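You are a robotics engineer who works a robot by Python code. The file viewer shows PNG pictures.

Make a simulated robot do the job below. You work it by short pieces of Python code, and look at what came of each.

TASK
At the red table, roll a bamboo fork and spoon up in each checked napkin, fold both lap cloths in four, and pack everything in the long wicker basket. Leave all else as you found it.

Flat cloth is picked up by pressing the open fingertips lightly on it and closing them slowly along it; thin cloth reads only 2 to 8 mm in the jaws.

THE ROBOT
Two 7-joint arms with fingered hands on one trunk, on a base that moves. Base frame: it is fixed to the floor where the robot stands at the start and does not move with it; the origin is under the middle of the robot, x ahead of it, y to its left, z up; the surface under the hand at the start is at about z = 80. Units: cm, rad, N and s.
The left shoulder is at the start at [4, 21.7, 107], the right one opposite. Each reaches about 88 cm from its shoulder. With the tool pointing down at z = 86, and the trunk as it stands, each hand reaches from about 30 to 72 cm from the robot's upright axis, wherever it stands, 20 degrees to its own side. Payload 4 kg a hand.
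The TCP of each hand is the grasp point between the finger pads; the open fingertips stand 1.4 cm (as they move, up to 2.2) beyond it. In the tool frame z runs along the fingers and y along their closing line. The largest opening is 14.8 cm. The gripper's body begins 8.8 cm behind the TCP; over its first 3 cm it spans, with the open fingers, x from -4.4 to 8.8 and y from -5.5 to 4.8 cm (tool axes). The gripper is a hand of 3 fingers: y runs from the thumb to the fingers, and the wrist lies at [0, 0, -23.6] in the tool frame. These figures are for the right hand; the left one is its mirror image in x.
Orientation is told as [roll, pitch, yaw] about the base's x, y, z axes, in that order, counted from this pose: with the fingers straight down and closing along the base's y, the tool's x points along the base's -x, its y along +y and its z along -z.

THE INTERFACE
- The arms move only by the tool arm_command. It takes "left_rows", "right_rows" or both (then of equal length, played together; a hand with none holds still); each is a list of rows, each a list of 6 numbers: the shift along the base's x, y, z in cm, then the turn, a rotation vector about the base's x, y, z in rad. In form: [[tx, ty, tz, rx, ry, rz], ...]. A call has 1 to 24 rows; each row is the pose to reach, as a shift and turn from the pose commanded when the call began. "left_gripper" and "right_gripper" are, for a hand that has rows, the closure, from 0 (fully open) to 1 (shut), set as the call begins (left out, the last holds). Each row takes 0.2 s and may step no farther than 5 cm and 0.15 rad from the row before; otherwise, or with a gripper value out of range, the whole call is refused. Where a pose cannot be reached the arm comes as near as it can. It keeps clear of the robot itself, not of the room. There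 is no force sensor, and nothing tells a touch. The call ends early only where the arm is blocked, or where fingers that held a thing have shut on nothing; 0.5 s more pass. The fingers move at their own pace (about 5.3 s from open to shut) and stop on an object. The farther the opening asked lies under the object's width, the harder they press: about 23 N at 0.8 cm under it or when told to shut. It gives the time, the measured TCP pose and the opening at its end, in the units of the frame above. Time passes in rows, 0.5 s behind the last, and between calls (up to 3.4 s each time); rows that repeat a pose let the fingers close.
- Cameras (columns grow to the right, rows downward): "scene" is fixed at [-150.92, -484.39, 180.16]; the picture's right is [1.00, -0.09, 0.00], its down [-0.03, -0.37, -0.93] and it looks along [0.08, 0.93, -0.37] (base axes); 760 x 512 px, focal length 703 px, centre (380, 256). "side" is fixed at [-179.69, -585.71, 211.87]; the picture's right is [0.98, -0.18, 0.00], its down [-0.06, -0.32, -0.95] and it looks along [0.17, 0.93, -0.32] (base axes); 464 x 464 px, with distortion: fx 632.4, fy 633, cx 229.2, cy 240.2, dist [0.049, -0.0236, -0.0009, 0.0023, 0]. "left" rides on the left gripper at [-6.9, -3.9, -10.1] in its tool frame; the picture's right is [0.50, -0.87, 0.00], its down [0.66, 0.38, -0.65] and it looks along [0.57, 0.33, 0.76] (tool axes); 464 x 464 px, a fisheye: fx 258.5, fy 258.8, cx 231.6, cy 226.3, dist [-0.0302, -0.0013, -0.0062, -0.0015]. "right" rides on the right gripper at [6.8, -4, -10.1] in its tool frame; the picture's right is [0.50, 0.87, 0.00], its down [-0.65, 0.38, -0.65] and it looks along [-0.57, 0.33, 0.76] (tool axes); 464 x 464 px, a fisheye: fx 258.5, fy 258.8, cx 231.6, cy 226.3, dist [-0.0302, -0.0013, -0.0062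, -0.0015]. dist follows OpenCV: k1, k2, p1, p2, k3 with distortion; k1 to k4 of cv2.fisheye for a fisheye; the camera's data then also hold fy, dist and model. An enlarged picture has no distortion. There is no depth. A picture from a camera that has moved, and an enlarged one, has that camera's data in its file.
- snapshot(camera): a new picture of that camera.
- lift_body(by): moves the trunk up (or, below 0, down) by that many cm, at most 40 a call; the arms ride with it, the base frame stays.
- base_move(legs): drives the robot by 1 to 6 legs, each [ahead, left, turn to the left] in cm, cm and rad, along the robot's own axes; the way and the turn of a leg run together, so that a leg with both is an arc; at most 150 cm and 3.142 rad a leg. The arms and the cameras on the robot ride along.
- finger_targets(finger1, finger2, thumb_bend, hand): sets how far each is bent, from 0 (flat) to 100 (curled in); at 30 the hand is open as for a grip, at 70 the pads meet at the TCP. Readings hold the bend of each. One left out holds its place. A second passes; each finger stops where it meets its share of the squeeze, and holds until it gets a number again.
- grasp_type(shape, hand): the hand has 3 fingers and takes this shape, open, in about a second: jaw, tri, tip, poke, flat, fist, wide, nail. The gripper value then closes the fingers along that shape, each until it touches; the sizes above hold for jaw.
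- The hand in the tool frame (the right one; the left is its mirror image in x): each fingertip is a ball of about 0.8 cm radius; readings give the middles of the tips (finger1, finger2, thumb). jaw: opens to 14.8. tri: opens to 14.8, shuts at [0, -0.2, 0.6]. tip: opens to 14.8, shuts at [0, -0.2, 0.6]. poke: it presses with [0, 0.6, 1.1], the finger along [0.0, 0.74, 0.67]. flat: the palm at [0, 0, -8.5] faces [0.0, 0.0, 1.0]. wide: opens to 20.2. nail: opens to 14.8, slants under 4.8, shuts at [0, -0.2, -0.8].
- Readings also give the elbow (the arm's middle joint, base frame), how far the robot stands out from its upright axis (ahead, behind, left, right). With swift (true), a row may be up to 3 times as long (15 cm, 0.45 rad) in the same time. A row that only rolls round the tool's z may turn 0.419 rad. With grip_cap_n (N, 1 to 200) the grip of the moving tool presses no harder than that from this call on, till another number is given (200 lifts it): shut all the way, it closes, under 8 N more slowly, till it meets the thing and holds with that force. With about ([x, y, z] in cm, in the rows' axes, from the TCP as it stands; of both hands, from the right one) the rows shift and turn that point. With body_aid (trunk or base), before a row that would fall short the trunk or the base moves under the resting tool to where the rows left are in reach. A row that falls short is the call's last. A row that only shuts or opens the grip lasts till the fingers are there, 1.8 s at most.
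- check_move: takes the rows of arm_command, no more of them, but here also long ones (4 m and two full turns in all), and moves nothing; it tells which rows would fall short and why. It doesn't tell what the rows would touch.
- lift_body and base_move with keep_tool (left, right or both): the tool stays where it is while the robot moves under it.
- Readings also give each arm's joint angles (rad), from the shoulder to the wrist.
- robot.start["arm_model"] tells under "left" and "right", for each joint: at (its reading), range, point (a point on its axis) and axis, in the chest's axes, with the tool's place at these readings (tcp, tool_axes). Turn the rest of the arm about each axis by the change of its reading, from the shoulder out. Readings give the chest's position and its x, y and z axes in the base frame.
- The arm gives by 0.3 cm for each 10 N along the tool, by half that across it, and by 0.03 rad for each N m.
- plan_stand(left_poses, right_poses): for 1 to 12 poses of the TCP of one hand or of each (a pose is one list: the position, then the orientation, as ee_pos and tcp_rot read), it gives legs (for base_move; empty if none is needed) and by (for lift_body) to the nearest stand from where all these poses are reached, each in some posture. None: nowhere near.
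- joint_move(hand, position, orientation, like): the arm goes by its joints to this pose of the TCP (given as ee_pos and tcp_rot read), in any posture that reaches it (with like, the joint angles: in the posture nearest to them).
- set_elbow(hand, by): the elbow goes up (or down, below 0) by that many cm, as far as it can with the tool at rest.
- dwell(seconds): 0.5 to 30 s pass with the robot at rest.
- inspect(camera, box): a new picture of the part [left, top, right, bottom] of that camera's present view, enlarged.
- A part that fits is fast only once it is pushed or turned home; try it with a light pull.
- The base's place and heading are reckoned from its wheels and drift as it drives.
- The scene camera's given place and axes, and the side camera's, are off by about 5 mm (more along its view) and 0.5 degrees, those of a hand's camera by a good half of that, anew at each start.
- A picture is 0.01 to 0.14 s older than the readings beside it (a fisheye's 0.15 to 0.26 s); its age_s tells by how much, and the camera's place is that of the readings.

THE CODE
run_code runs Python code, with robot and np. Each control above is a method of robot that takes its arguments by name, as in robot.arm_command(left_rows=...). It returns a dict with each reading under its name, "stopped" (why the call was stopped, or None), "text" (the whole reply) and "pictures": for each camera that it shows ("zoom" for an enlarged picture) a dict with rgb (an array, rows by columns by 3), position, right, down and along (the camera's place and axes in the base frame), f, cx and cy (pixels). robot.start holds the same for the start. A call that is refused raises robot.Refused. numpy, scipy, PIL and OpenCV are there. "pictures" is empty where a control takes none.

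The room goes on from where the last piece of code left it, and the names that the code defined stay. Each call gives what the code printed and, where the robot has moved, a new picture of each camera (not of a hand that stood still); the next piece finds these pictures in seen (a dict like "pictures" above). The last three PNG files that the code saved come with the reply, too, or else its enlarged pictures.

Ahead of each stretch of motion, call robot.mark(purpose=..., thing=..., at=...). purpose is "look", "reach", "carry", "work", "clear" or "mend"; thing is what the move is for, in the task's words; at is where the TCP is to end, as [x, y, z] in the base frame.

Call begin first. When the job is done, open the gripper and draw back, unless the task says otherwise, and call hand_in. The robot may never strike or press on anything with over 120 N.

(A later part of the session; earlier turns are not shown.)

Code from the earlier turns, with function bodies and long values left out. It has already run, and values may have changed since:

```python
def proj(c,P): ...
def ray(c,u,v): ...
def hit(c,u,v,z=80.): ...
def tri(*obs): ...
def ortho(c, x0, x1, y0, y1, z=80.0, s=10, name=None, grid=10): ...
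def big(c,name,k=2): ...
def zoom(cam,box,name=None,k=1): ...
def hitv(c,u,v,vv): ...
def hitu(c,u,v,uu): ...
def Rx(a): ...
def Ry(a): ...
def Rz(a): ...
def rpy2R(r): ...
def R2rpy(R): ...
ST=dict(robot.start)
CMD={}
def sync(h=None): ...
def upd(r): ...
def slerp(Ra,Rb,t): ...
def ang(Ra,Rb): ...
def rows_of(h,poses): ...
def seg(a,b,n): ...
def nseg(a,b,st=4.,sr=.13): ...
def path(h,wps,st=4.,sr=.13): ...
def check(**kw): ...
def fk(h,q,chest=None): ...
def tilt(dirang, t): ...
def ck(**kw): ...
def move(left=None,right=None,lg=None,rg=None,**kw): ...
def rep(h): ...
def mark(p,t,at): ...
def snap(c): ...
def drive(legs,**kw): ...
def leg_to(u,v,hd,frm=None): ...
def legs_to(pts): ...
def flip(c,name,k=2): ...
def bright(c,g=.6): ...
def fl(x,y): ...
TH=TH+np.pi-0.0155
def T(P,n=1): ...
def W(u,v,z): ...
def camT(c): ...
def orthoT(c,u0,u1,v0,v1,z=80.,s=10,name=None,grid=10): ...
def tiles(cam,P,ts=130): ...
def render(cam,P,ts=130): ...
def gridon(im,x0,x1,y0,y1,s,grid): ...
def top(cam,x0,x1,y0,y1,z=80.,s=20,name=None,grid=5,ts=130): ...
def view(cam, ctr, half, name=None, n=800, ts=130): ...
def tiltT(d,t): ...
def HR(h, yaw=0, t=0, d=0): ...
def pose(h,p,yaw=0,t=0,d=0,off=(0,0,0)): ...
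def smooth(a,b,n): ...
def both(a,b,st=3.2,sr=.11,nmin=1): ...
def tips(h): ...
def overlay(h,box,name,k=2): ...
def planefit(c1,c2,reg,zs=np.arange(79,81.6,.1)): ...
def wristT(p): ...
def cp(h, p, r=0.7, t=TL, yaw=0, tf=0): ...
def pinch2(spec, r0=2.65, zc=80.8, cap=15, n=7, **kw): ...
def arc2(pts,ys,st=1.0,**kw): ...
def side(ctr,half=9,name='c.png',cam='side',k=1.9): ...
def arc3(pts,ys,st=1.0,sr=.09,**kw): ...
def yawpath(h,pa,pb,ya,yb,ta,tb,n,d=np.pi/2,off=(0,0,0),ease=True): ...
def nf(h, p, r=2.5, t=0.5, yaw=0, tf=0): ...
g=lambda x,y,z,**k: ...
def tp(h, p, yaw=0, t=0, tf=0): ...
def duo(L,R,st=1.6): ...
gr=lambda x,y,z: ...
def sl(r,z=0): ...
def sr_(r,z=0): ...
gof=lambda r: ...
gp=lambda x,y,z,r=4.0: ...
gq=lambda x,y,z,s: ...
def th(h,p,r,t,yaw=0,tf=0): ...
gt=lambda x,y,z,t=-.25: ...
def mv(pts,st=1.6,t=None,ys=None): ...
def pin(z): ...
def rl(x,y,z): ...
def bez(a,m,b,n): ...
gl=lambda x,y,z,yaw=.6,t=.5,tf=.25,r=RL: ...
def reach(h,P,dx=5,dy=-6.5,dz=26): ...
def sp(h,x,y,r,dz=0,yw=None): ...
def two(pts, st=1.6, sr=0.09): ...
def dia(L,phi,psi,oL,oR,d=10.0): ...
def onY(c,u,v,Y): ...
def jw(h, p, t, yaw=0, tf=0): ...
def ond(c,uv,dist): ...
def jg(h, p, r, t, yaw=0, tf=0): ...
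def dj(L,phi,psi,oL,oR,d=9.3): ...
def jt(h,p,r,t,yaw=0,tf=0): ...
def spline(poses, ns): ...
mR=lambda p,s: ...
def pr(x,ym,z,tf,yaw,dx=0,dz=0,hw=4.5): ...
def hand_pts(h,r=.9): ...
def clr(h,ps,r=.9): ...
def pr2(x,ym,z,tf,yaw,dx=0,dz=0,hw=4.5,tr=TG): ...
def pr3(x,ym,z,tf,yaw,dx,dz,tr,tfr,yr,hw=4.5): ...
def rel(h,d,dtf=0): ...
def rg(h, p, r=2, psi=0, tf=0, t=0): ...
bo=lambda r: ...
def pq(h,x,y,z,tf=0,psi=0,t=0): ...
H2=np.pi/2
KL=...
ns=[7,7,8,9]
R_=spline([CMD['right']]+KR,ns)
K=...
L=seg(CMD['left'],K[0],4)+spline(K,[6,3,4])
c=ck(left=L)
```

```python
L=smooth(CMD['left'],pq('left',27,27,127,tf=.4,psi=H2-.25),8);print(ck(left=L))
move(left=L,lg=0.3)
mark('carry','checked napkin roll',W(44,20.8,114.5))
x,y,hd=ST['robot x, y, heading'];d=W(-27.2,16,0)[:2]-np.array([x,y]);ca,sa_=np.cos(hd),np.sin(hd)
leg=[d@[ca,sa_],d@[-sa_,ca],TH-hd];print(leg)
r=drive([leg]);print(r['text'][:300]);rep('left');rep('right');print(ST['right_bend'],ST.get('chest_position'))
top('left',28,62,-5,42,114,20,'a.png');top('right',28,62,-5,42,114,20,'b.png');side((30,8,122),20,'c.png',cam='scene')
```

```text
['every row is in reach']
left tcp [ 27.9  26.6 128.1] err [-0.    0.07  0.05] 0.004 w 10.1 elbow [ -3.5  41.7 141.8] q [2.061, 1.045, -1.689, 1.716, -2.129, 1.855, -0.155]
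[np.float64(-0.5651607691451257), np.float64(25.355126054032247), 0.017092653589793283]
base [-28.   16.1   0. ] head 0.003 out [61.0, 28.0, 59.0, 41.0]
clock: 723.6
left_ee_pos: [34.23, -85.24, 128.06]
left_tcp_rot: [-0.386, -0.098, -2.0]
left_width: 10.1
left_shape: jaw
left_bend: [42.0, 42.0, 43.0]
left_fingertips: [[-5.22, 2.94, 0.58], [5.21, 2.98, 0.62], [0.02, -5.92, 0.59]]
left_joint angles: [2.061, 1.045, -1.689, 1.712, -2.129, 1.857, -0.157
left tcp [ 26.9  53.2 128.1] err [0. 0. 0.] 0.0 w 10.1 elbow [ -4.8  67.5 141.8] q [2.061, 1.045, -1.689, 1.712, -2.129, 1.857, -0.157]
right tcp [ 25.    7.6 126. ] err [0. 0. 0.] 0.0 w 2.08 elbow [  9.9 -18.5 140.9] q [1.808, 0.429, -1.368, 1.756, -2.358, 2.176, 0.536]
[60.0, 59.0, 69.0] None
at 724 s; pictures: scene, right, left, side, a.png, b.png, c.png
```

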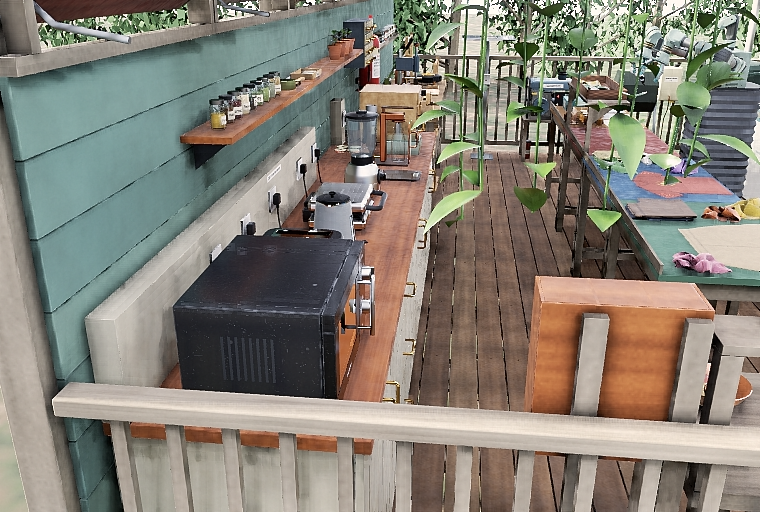

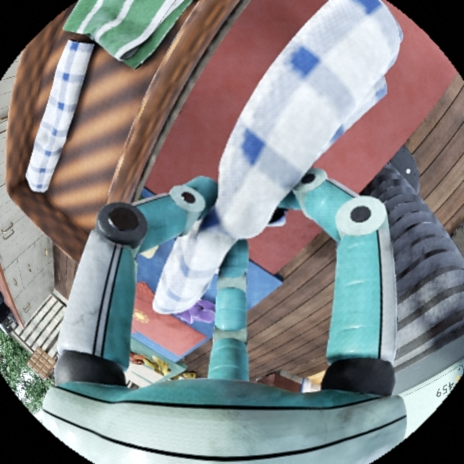

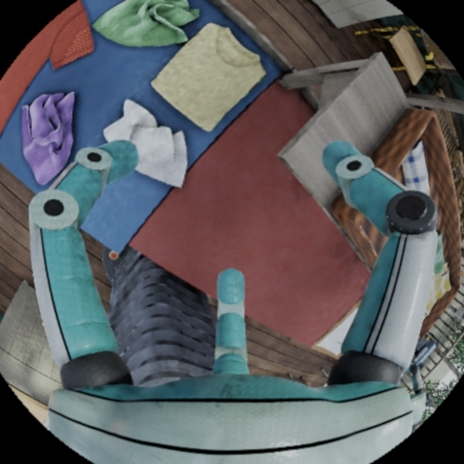

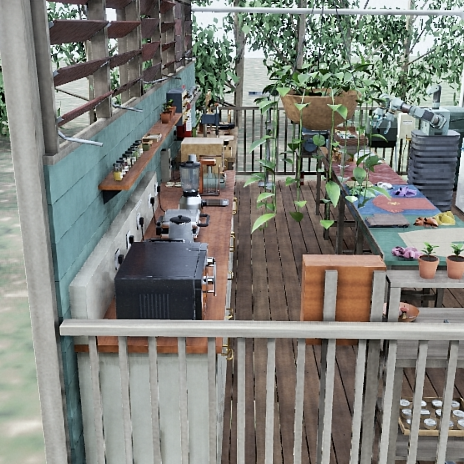

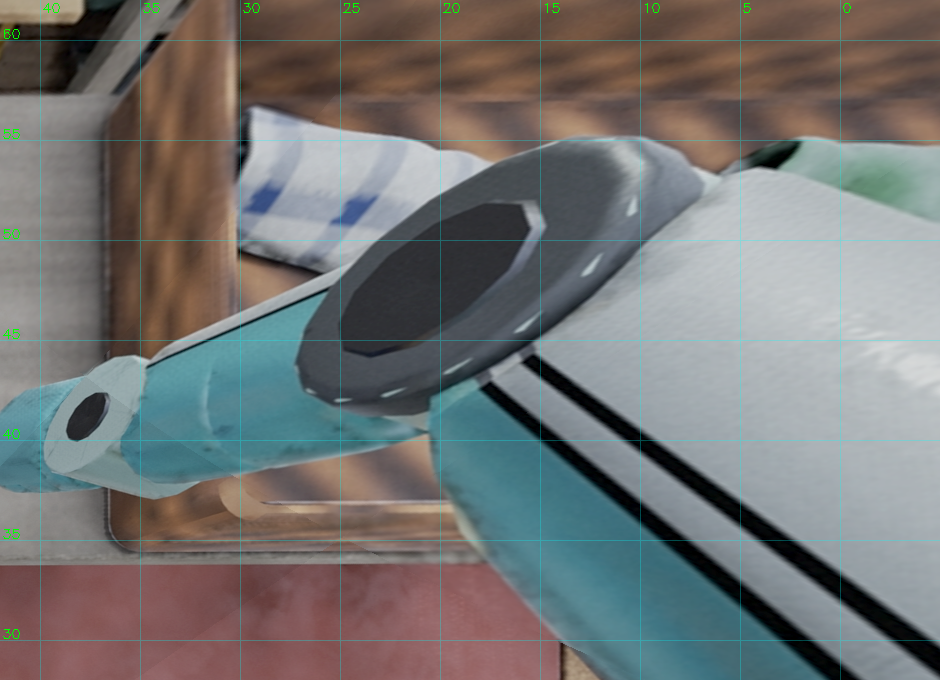

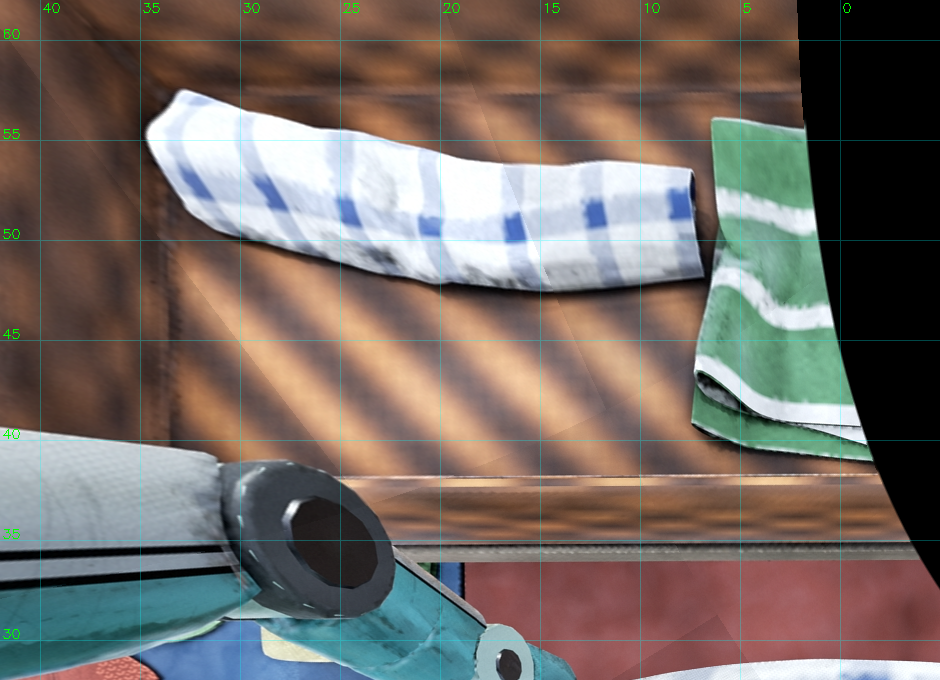

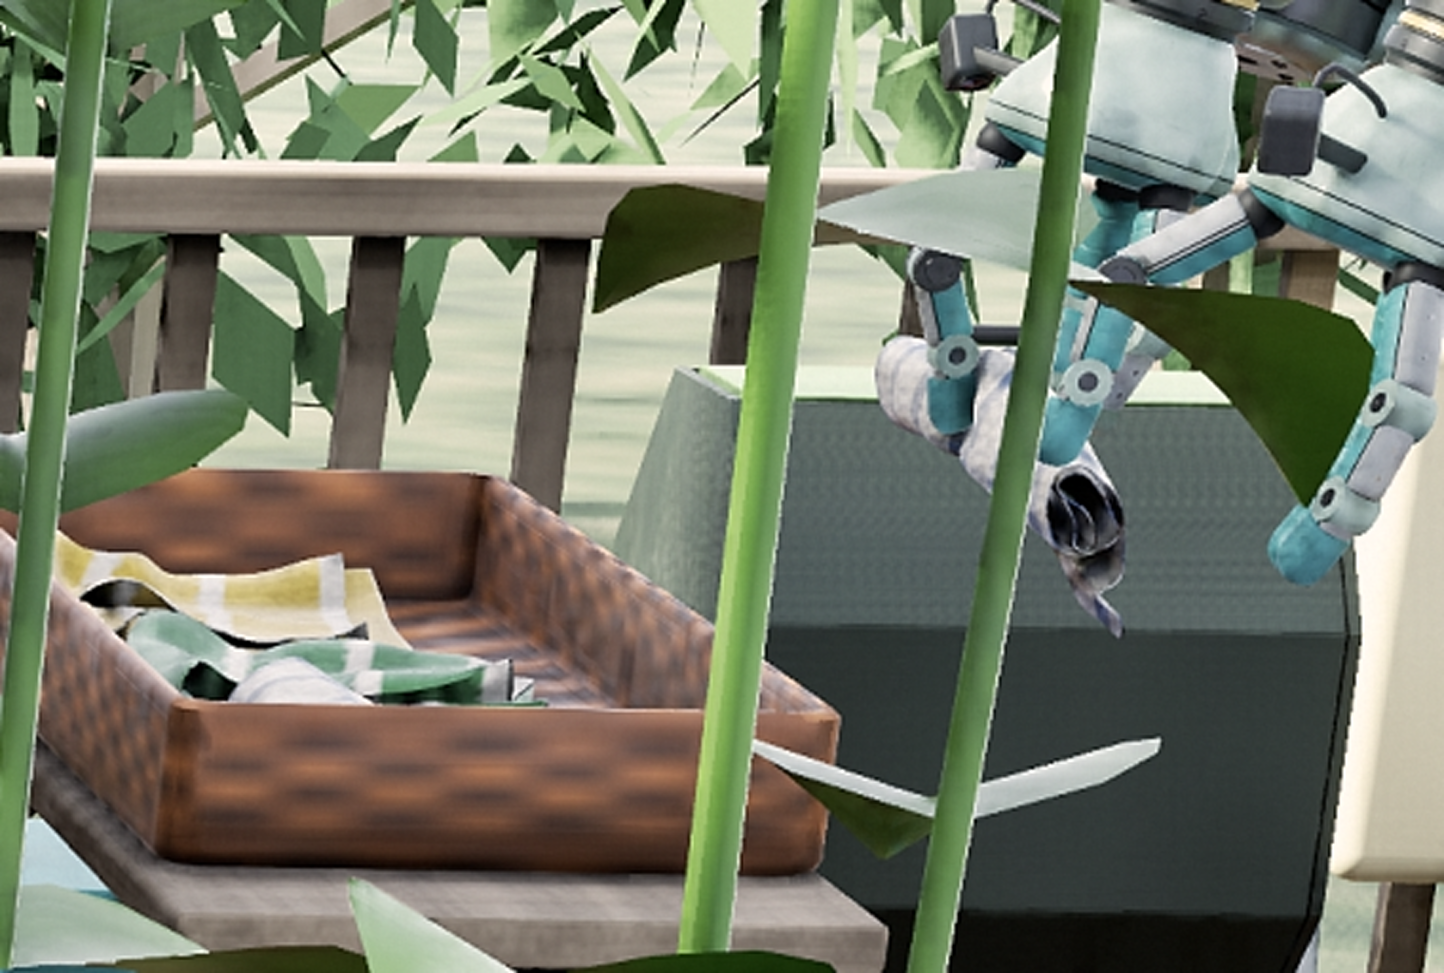

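```python
K=[pq('right',35,16.5,127.5,tf=.52,psi=H2),pq('right',45,20.3,125,tf=.74,psi=H2),pq('right',47.8,20.7,120.8,tf=.8,psi=H2)]
K2=[pq('right',46.6,20.7,118,tf=.77,psi=H2),pq('right',45.2,20.7,115.7,tf=.7,psi=H2),pq('right',44.1,20.7,114.0,tf=.63,psi=H2)]
K3=[pq('right',41.6,20.7,114.1,tf=.4,psi=H2),pq('right',41.2,20.3,117,tf=.42,psi=H2),pq('right',40,18,124,tf=.5,psi=H2)]
print(ck(right=K+K2+K3))
for k in K+K2+K3: print(clr('right',[k],2.6))
R_=spline([CMD['right']]+K,[7,6,4]);c=ck(right=R_);print(c)
if 'every row' in c[0]:
    move(right=R_)
    top('right',33,61,0,40,119.5,22,'a.png');view('left',(46,25,118),14,'b.png');side((44,22,118),12,'c.png',cam='scene')
```

```text
['every row is in reach']
{'front': 8.7, 'endR': 45.6, 'endL': 17.8, 'back': 21.8, 'shelf': 14.2}
{'front': 9.4, 'endR': 48.4, 'endL': 12.8, 'back': 13.2, 'shelf': 11.6}
{'front': 7.4, 'endR': 47.2, 'endL': 10.1, 'back': 8.5, 'shelf': 7.4}
{'front': 4.7, 'endR': 46.5, 'endL': 9.3, 'back': 8.1, 'shelf': 4.6}
{'front': 2.8, 'endR': 46.0, 'endL': 9.1, 'back': 8.8, 'shelf': 2.3}
{'front': 1.7, 'endR': 45.8, 'endL': 9.1, 'back': 9.3, 'shelf': 0.7}
{'front': 1.5, 'endR': 45.8, 'endL': 9.1, 'back': 10.8, 'shelf': 0.8}
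{'front': 2.2, 'endR': 46.1, 'endL': 9.7, 'back': 11.7, 'shelf': 3.7}
{'front': 6.3, 'endR': 46.1, 'endL': 14.6, 'back': 15.7, 'shelf': 10.7}
['every row is in reach']
right tcp [ 48.3  20.5 122.2] err [ 0.05  0.15 -0.  ] 0.004 w 2.11 elbow [ 12.4  -0.4 137.2] q [1.712, -0.072, -1.628, 0.88, -2.503, 1.384, 0.691]
at 729 s; pictures: scene, right, side, a.png, b.png, c.png
```

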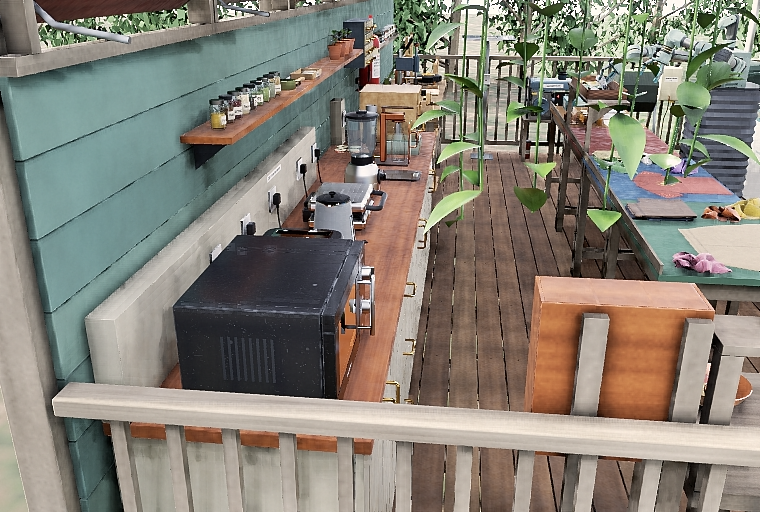

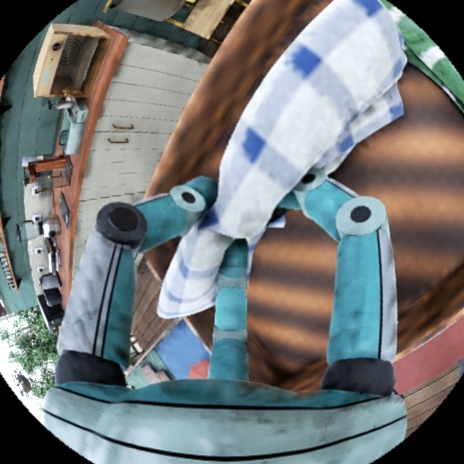

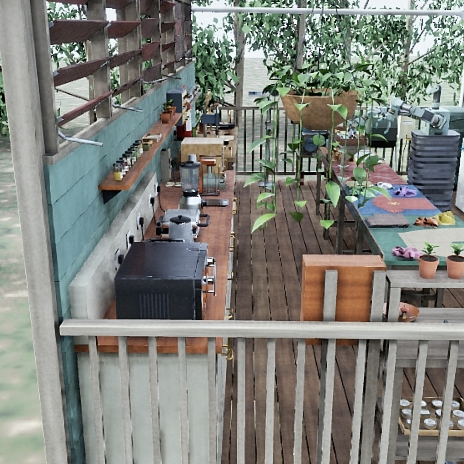

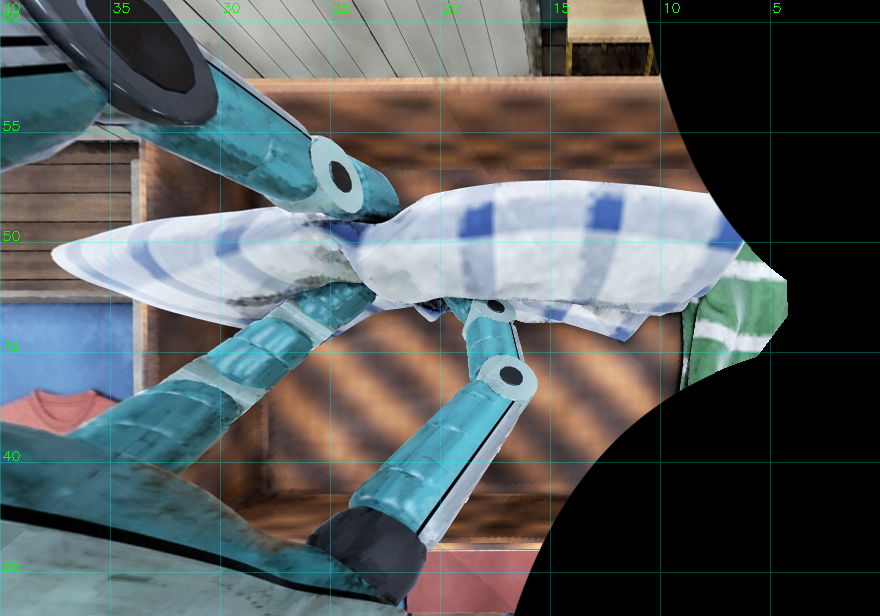

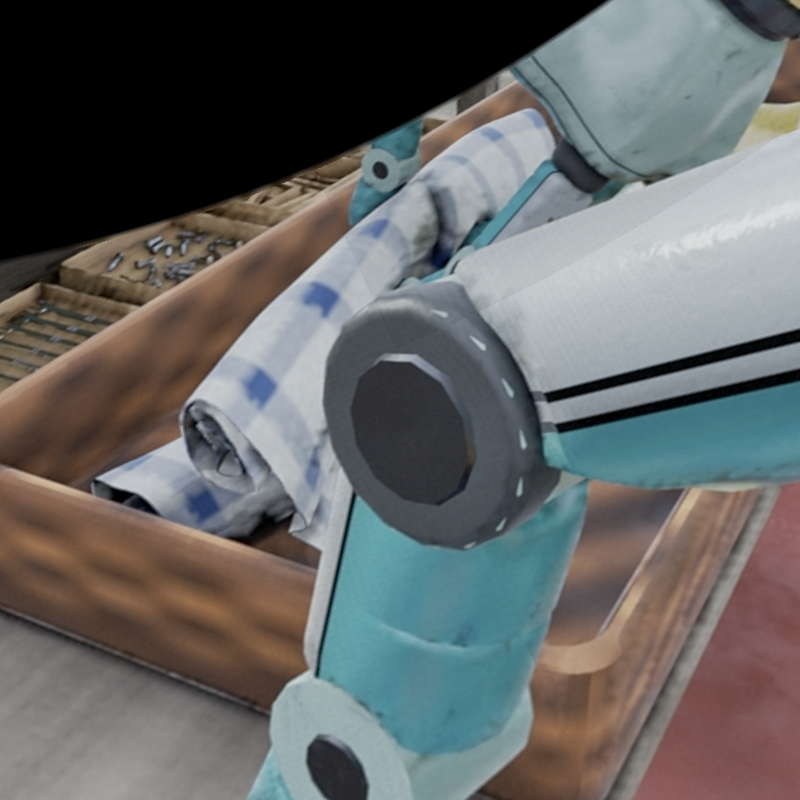

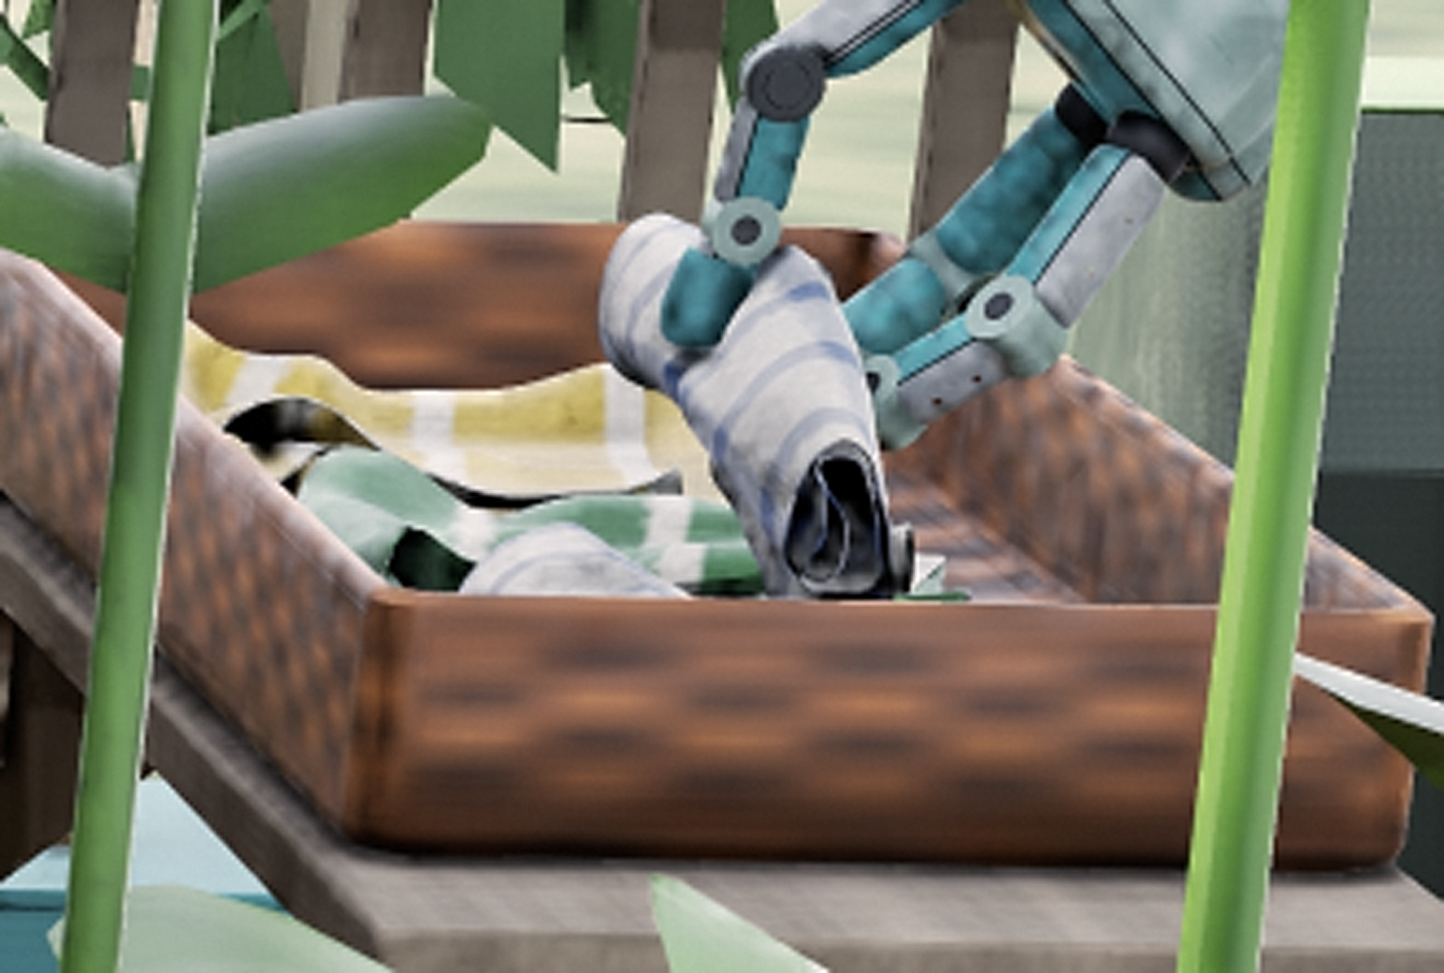

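```python
K2=[pq('right',47.0,20.6,118,tf=.78,psi=H2),pq('right',45.5,20.6,115.7,tf=.72,psi=H2),pq('right',44.2,20.6,113.95,tf=.64,psi=H2)]
R_=spline([CMD['right']]+K2,[4,4,5]);c=ck(right=R_);print(c,clr('right',R_,2.6))
if 'every row' in c[0]:
    move(right=R_);print(tips('right'),ST['right_bend'])
    top('right',33,61,0,40,114.5,22,'a.png');view('left',(46,25,116),14,'b.png');side((42,22,117),12,'c.png',cam='scene')
```

```text
['every row is in reach'] {'front': 1.5, 'endR': 45.6, 'endL': 9.2, 'back': 7.8, 'shelf': 0.6}
right tcp [ 44.8  20.4 115.2] err [ 0.13  0.19 -0.05] 0.005 w 2.11 elbow [ 12.9  -1.4 134.5] q [1.641, -0.04, -1.644, 0.96, -2.447, 1.445, 0.695]
[[ 43.99  18.18 113.85]
 [ 43.87  22.62 113.75]
 [ 46.41  20.34 115.36]] [60.0, 59.0, 69.0]
at 733 s; pictures: scene, right, side, a.png, b.png, c.png
```

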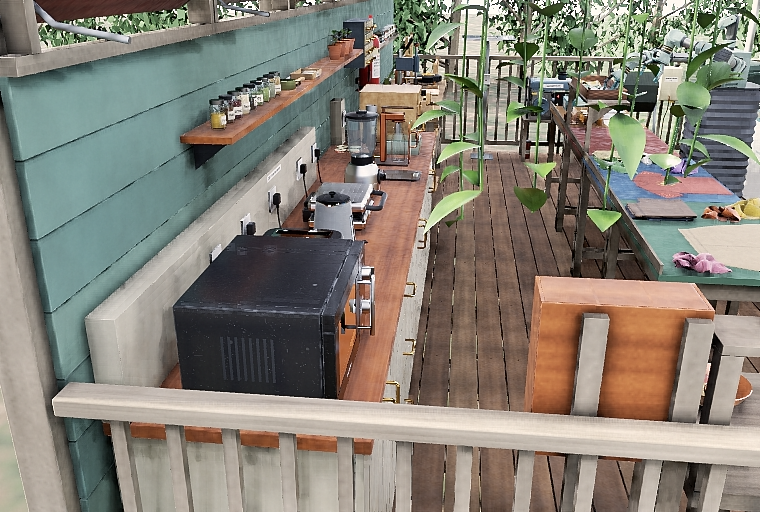

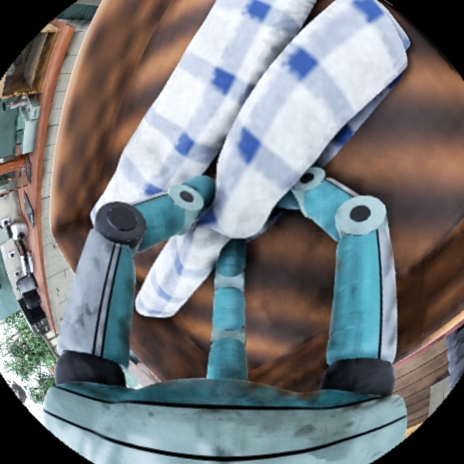

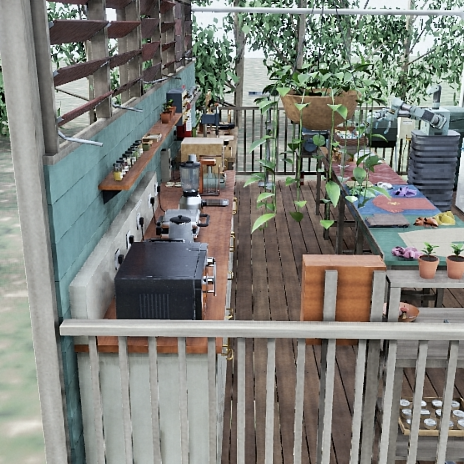

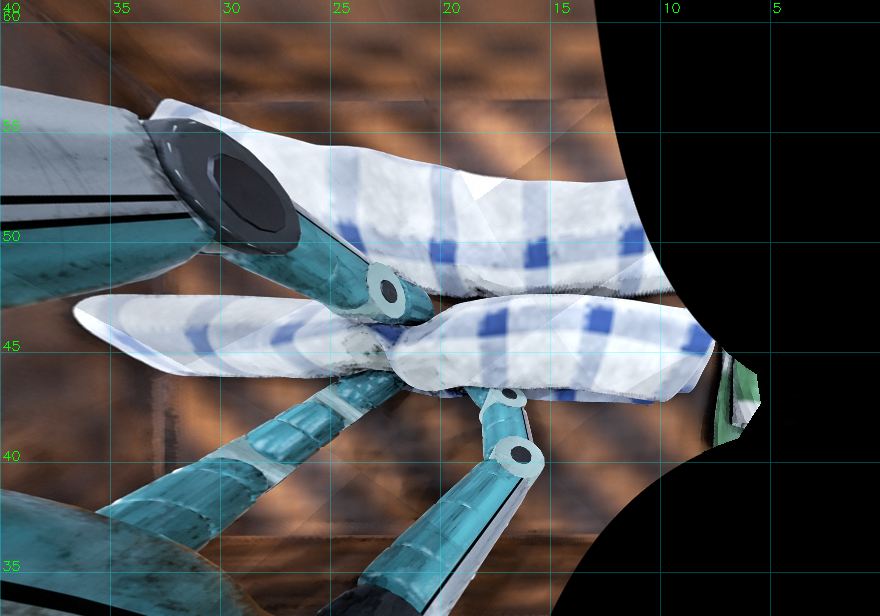

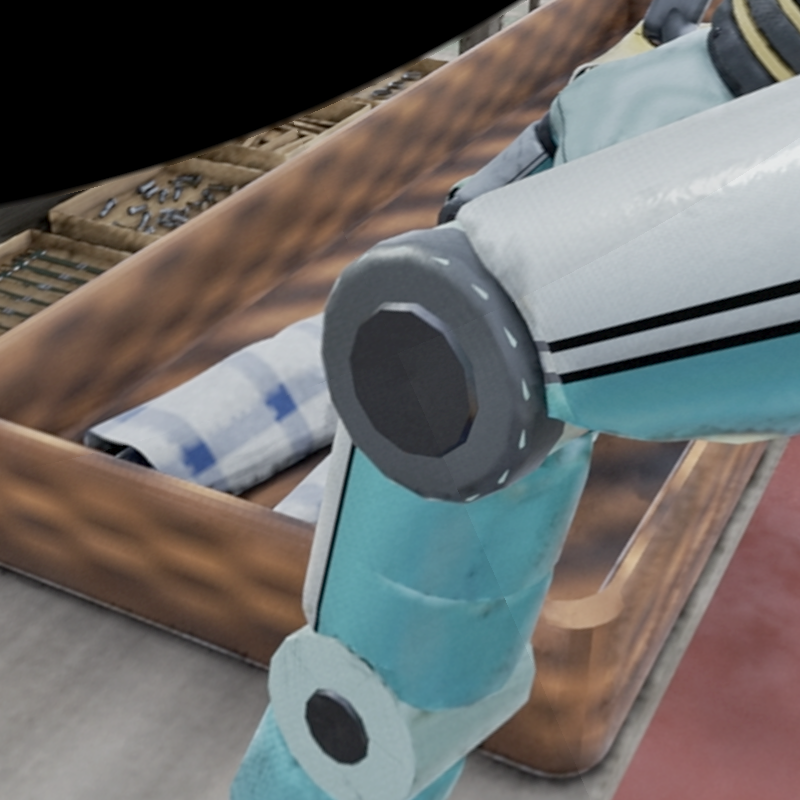

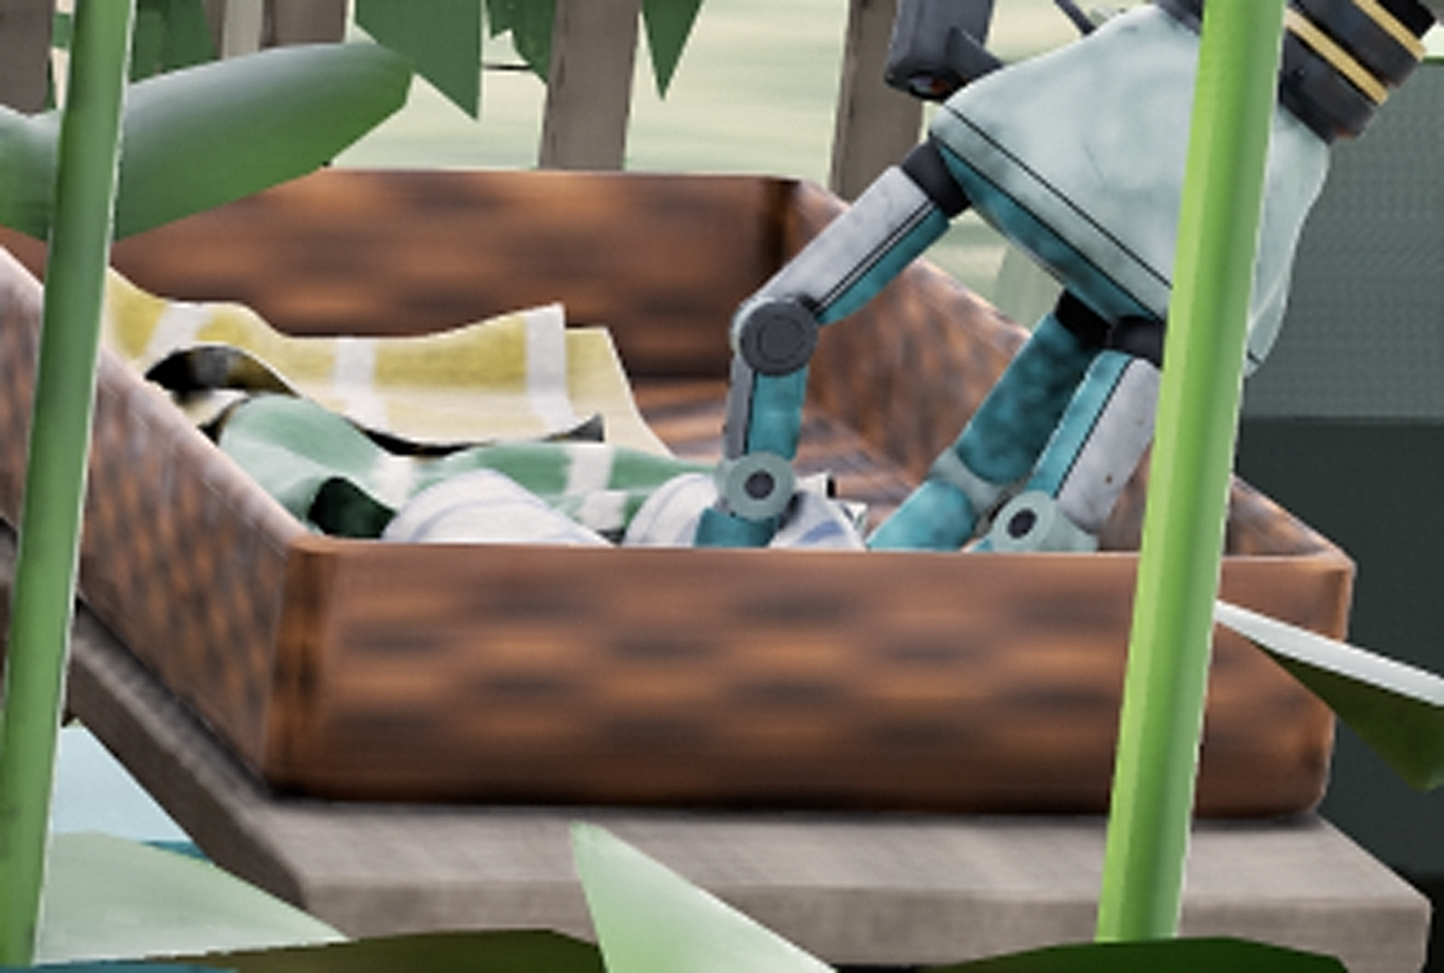

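```python
K3=[pq('right',43.9,20.6,113.95,tf=.62,psi=H2),pq('right',41.2,20.2,114.05,tf=.38,psi=H2),pq('right',40.2,19.6,116,tf=.36,psi=H2),pq('right',38.8,18.6,119.5,tf=.42,psi=H2),pq('right',36,16,126,tf=.5,psi=H2)]
R_=seg(CMD['right'],K3[0],6)+spline(K3,[7,3,3,4]);c=ck(right=R_);print(c,clr('right',R_,2.6))
for k in K3: print(clr('right',[k],2.6)['front'],T(k[0]+k[1]@[0,-6,.6]))
```

```text
['every row is in reach'] {'front': 0.8, 'endR': 44.7, 'endL': 9.2, 'back': 9.3, 'shelf': 0.6}
1.7 [ 49.8  20.6 118.2]
1.3 [ 48.   20.2 116.8]
1.0 [ 47.   19.6 118.6]
2.0 [ 45.5  18.6 122.5]
7.2 [ 42.4  16.  129.5]
at 733 s; pictures: scene, side
```

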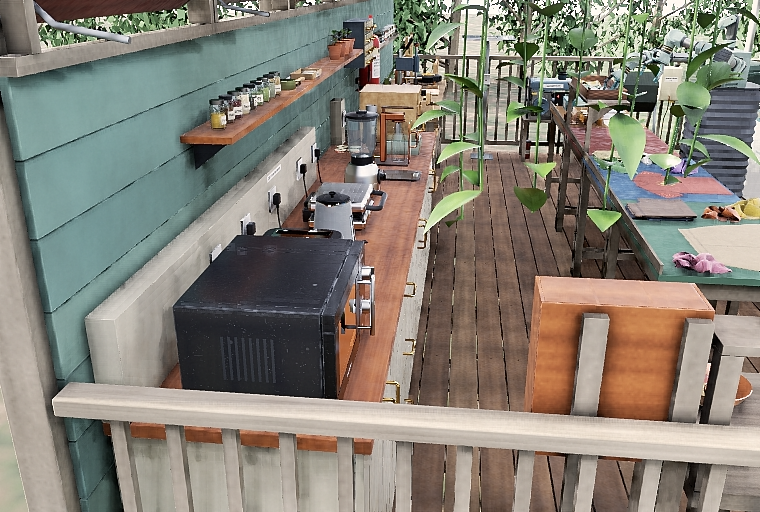

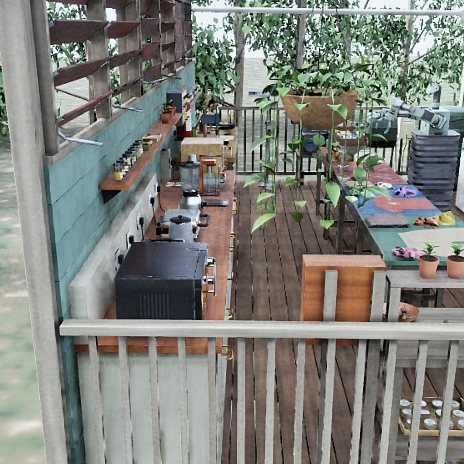

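```python
mark('clear','checked napkin roll',W(30,10,128))
upd(robot.finger_targets(thumb_bend=42,hand='right'))
K3=[pq('right',44.0,20.6,114.0,tf=.62,psi=H2),pq('right',41.5,20.3,114.1,tf=.37,psi=H2)]
R_=seg(CMD['right'],K3[0],6)+smooth(K3[0],K3[1],8);c=ck(right=R_);print(c,clr('right',R_,2.6))
if 'every row' in c[0]:
    move(right=R_);print(tips('right'),ST['right_bend'])
    top('right',33,61,0,40,114.5,22,'a.png');side((42,22,117),12,'c.png',cam='scene')
```

```text
['every row is in reach'] {'front': 1.6, 'endR': 45.4, 'endL': 9.2, 'back': 9.3, 'shelf': 0.6}
right tcp [ 42.5  20.1 115.1] err [ 0.06  0.16 -0.03] 0.003 w 6.18 elbow [ 12.2   2.1 135.7] q [1.672, -0.14, -1.618, 0.663, -2.218, 1.616, 0.347]
[[ 41.46  17.88 114.03]
 [ 41.44  22.4  114.06]
 [ 48.29  20.11 116.7 ]] [60.0, 60.0, 44.0]
at 737 s; pictures: scene, right, side, a.png, c.png
```

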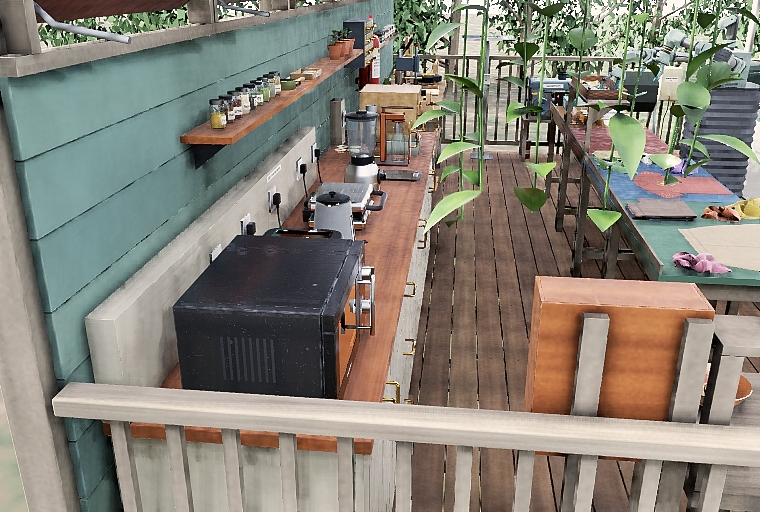

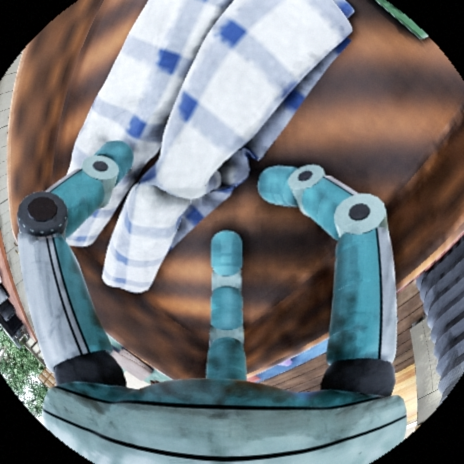

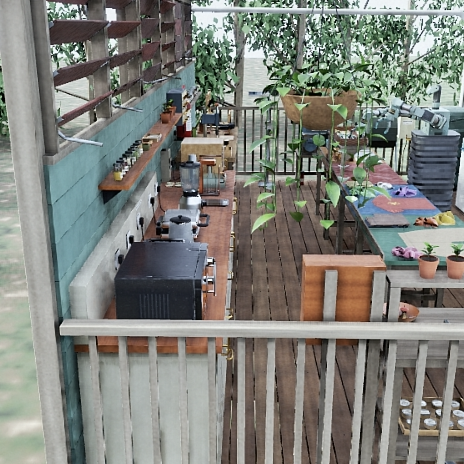

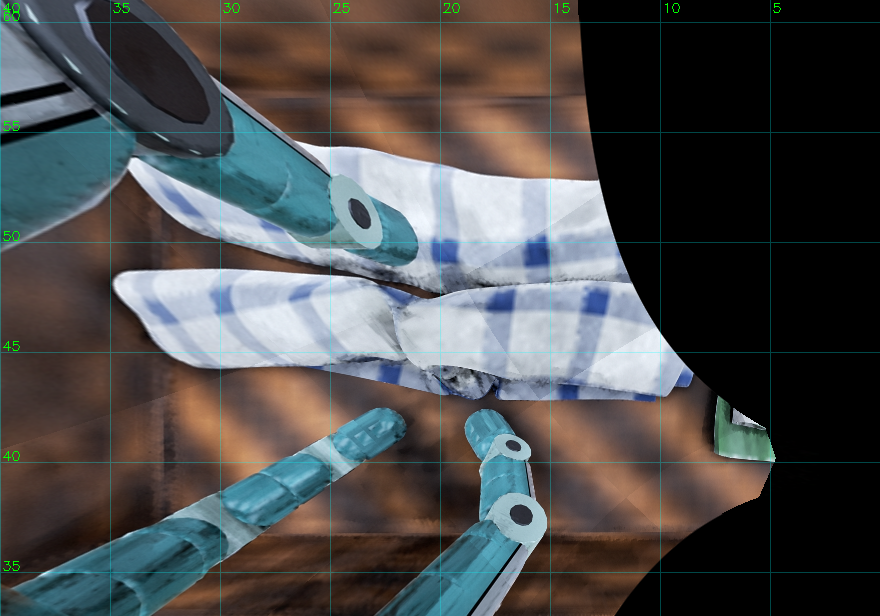

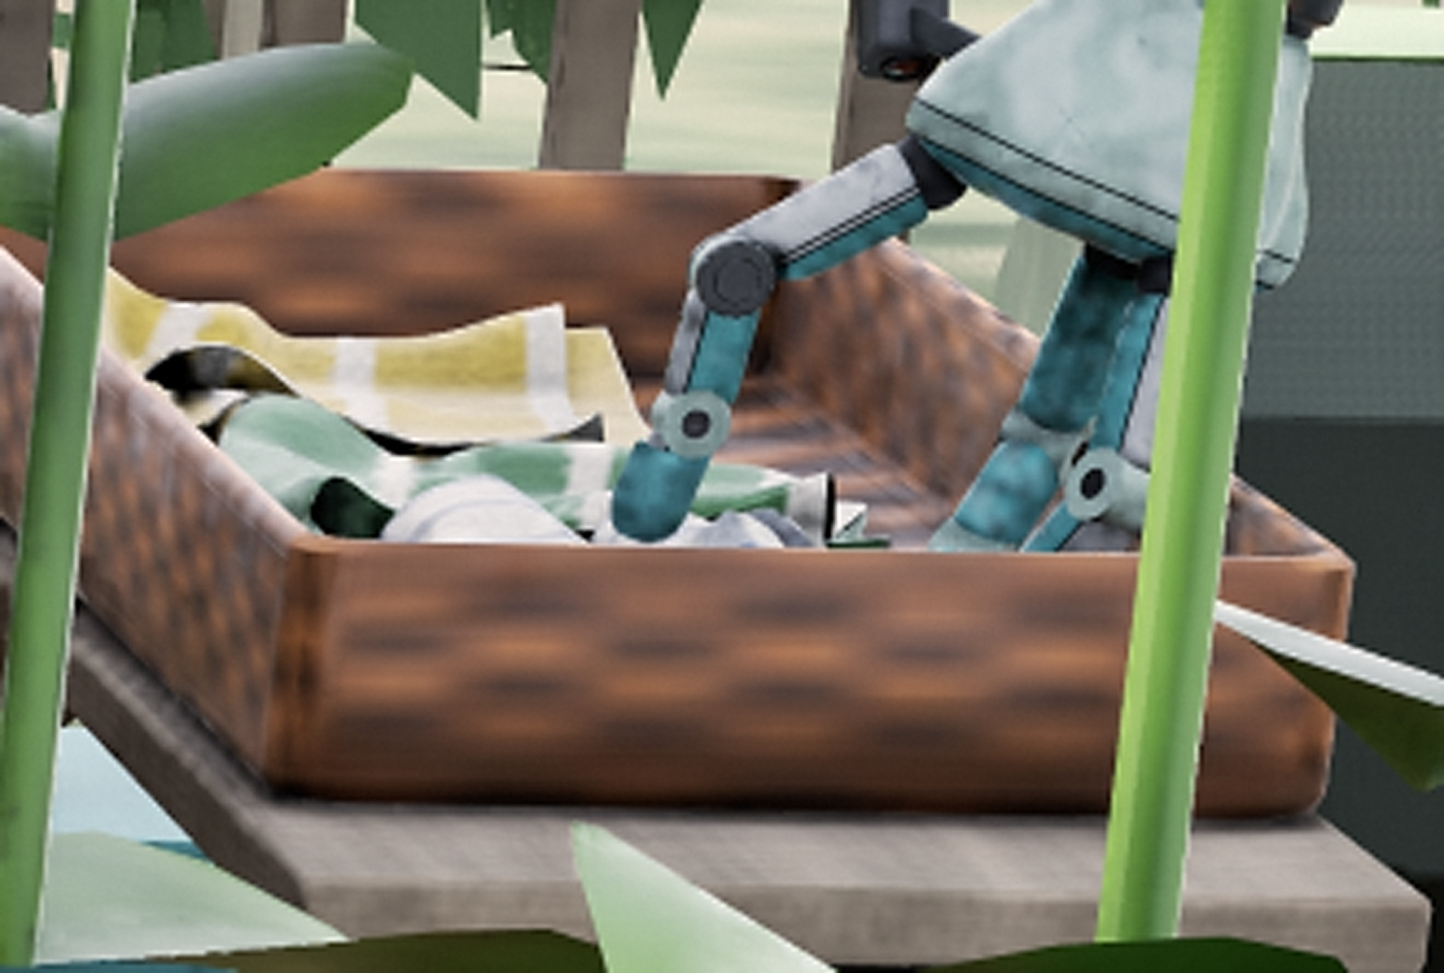

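```python
view('right',(45,17,114),8,'a.png',n=1000);view('right',(45,26,114),8,'b.png',n=1000)
```

```text
at 737 s; pictures: a.png, b.png
```

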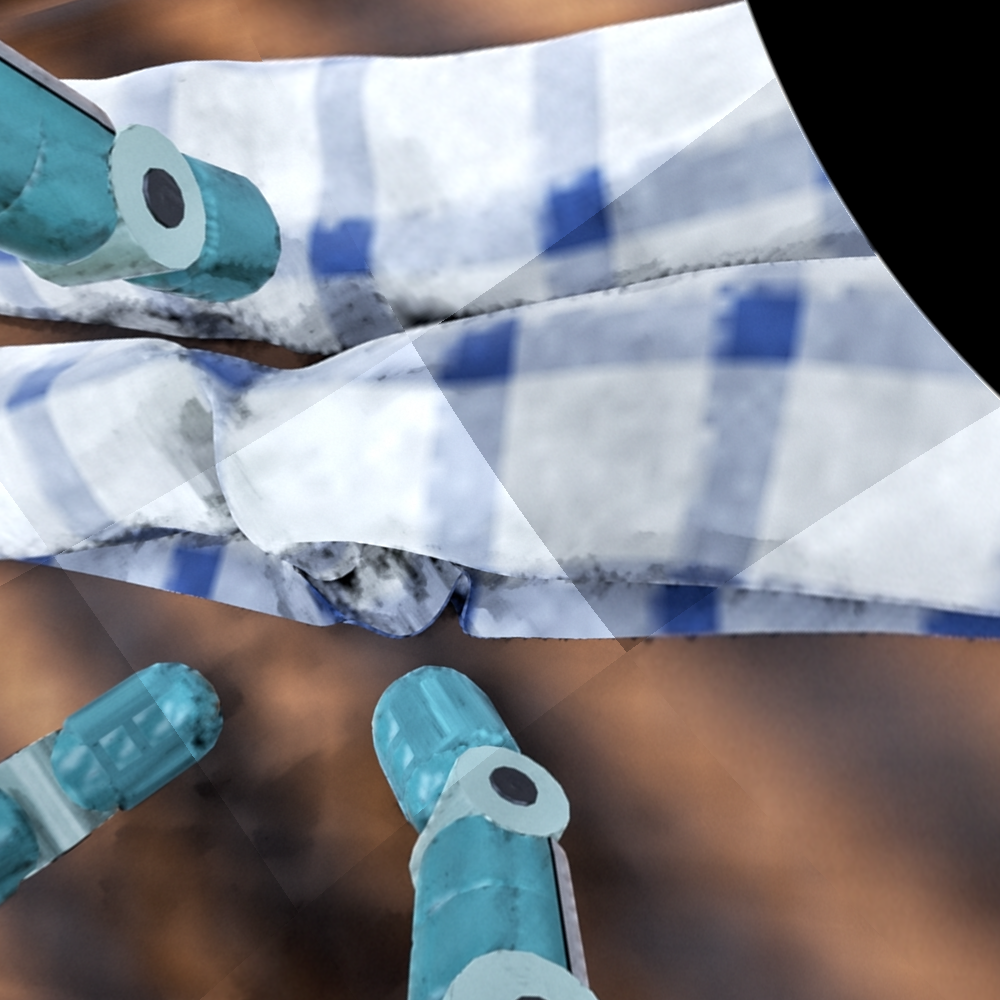

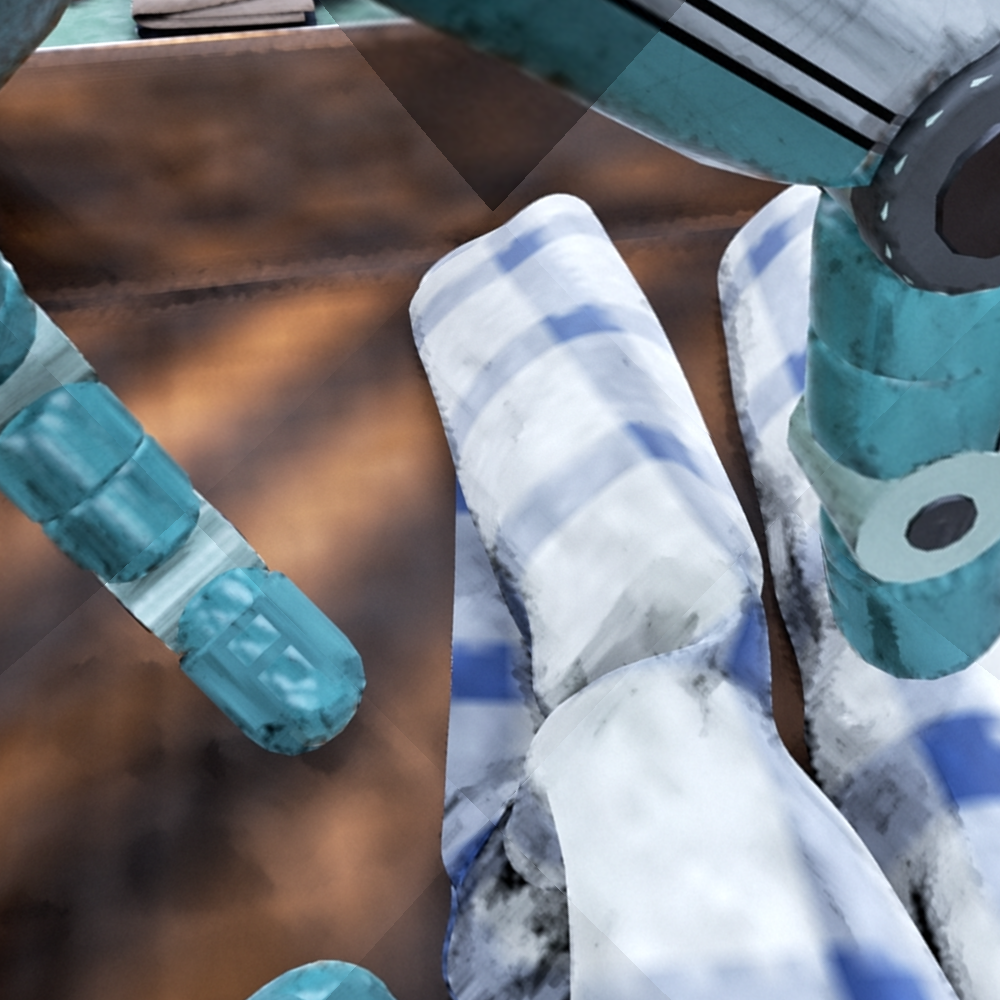

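```python
K3=[pq('right',41.0,19.8,116.5,tf=.38,psi=H2),pq('right',39.8,18,120.5,tf=.42,psi=H2),pq('right',37,11,125,tf=.45,psi=H2)]
R_=spline([CMD['right']]+K3,[3,3,5]);c=ck(right=R_);print(c,clr('right',R_,2.6))
K4=[pq('right',31,0,127,tf=.45,psi=H2-.15)]
R2_=spline([CMD['right']]+K3+K4,[3,3,5,6]);c=ck(right=R2_);print(c)
if 'every row' in c[0]:
    move(right=R2_)
    top('right',30,62,-12,40,114,18,'a.png');view('right',(48,12,114),11,'b.png',n=1000);side((46,5,116),16,'c.png',cam='scene')
```

```text
['every row is in reach'] {'front': 1.6, 'endR': 39.6, 'endL': 9.6, 'back': 11.0, 'shelf': 1.5}
['every row is in reach']
right tcp [ 31.9  -0.  128. ] err [ 0.09  0.19 -0.1 ] 0.005 w 6.18 elbow [  6.3 -23.4 144.8] q [1.976, 0.578, -1.632, 1.667, -2.176, 1.791, 0.387]
at 742 s; pictures: scene, right, side, a.png, b.png, c.png
```

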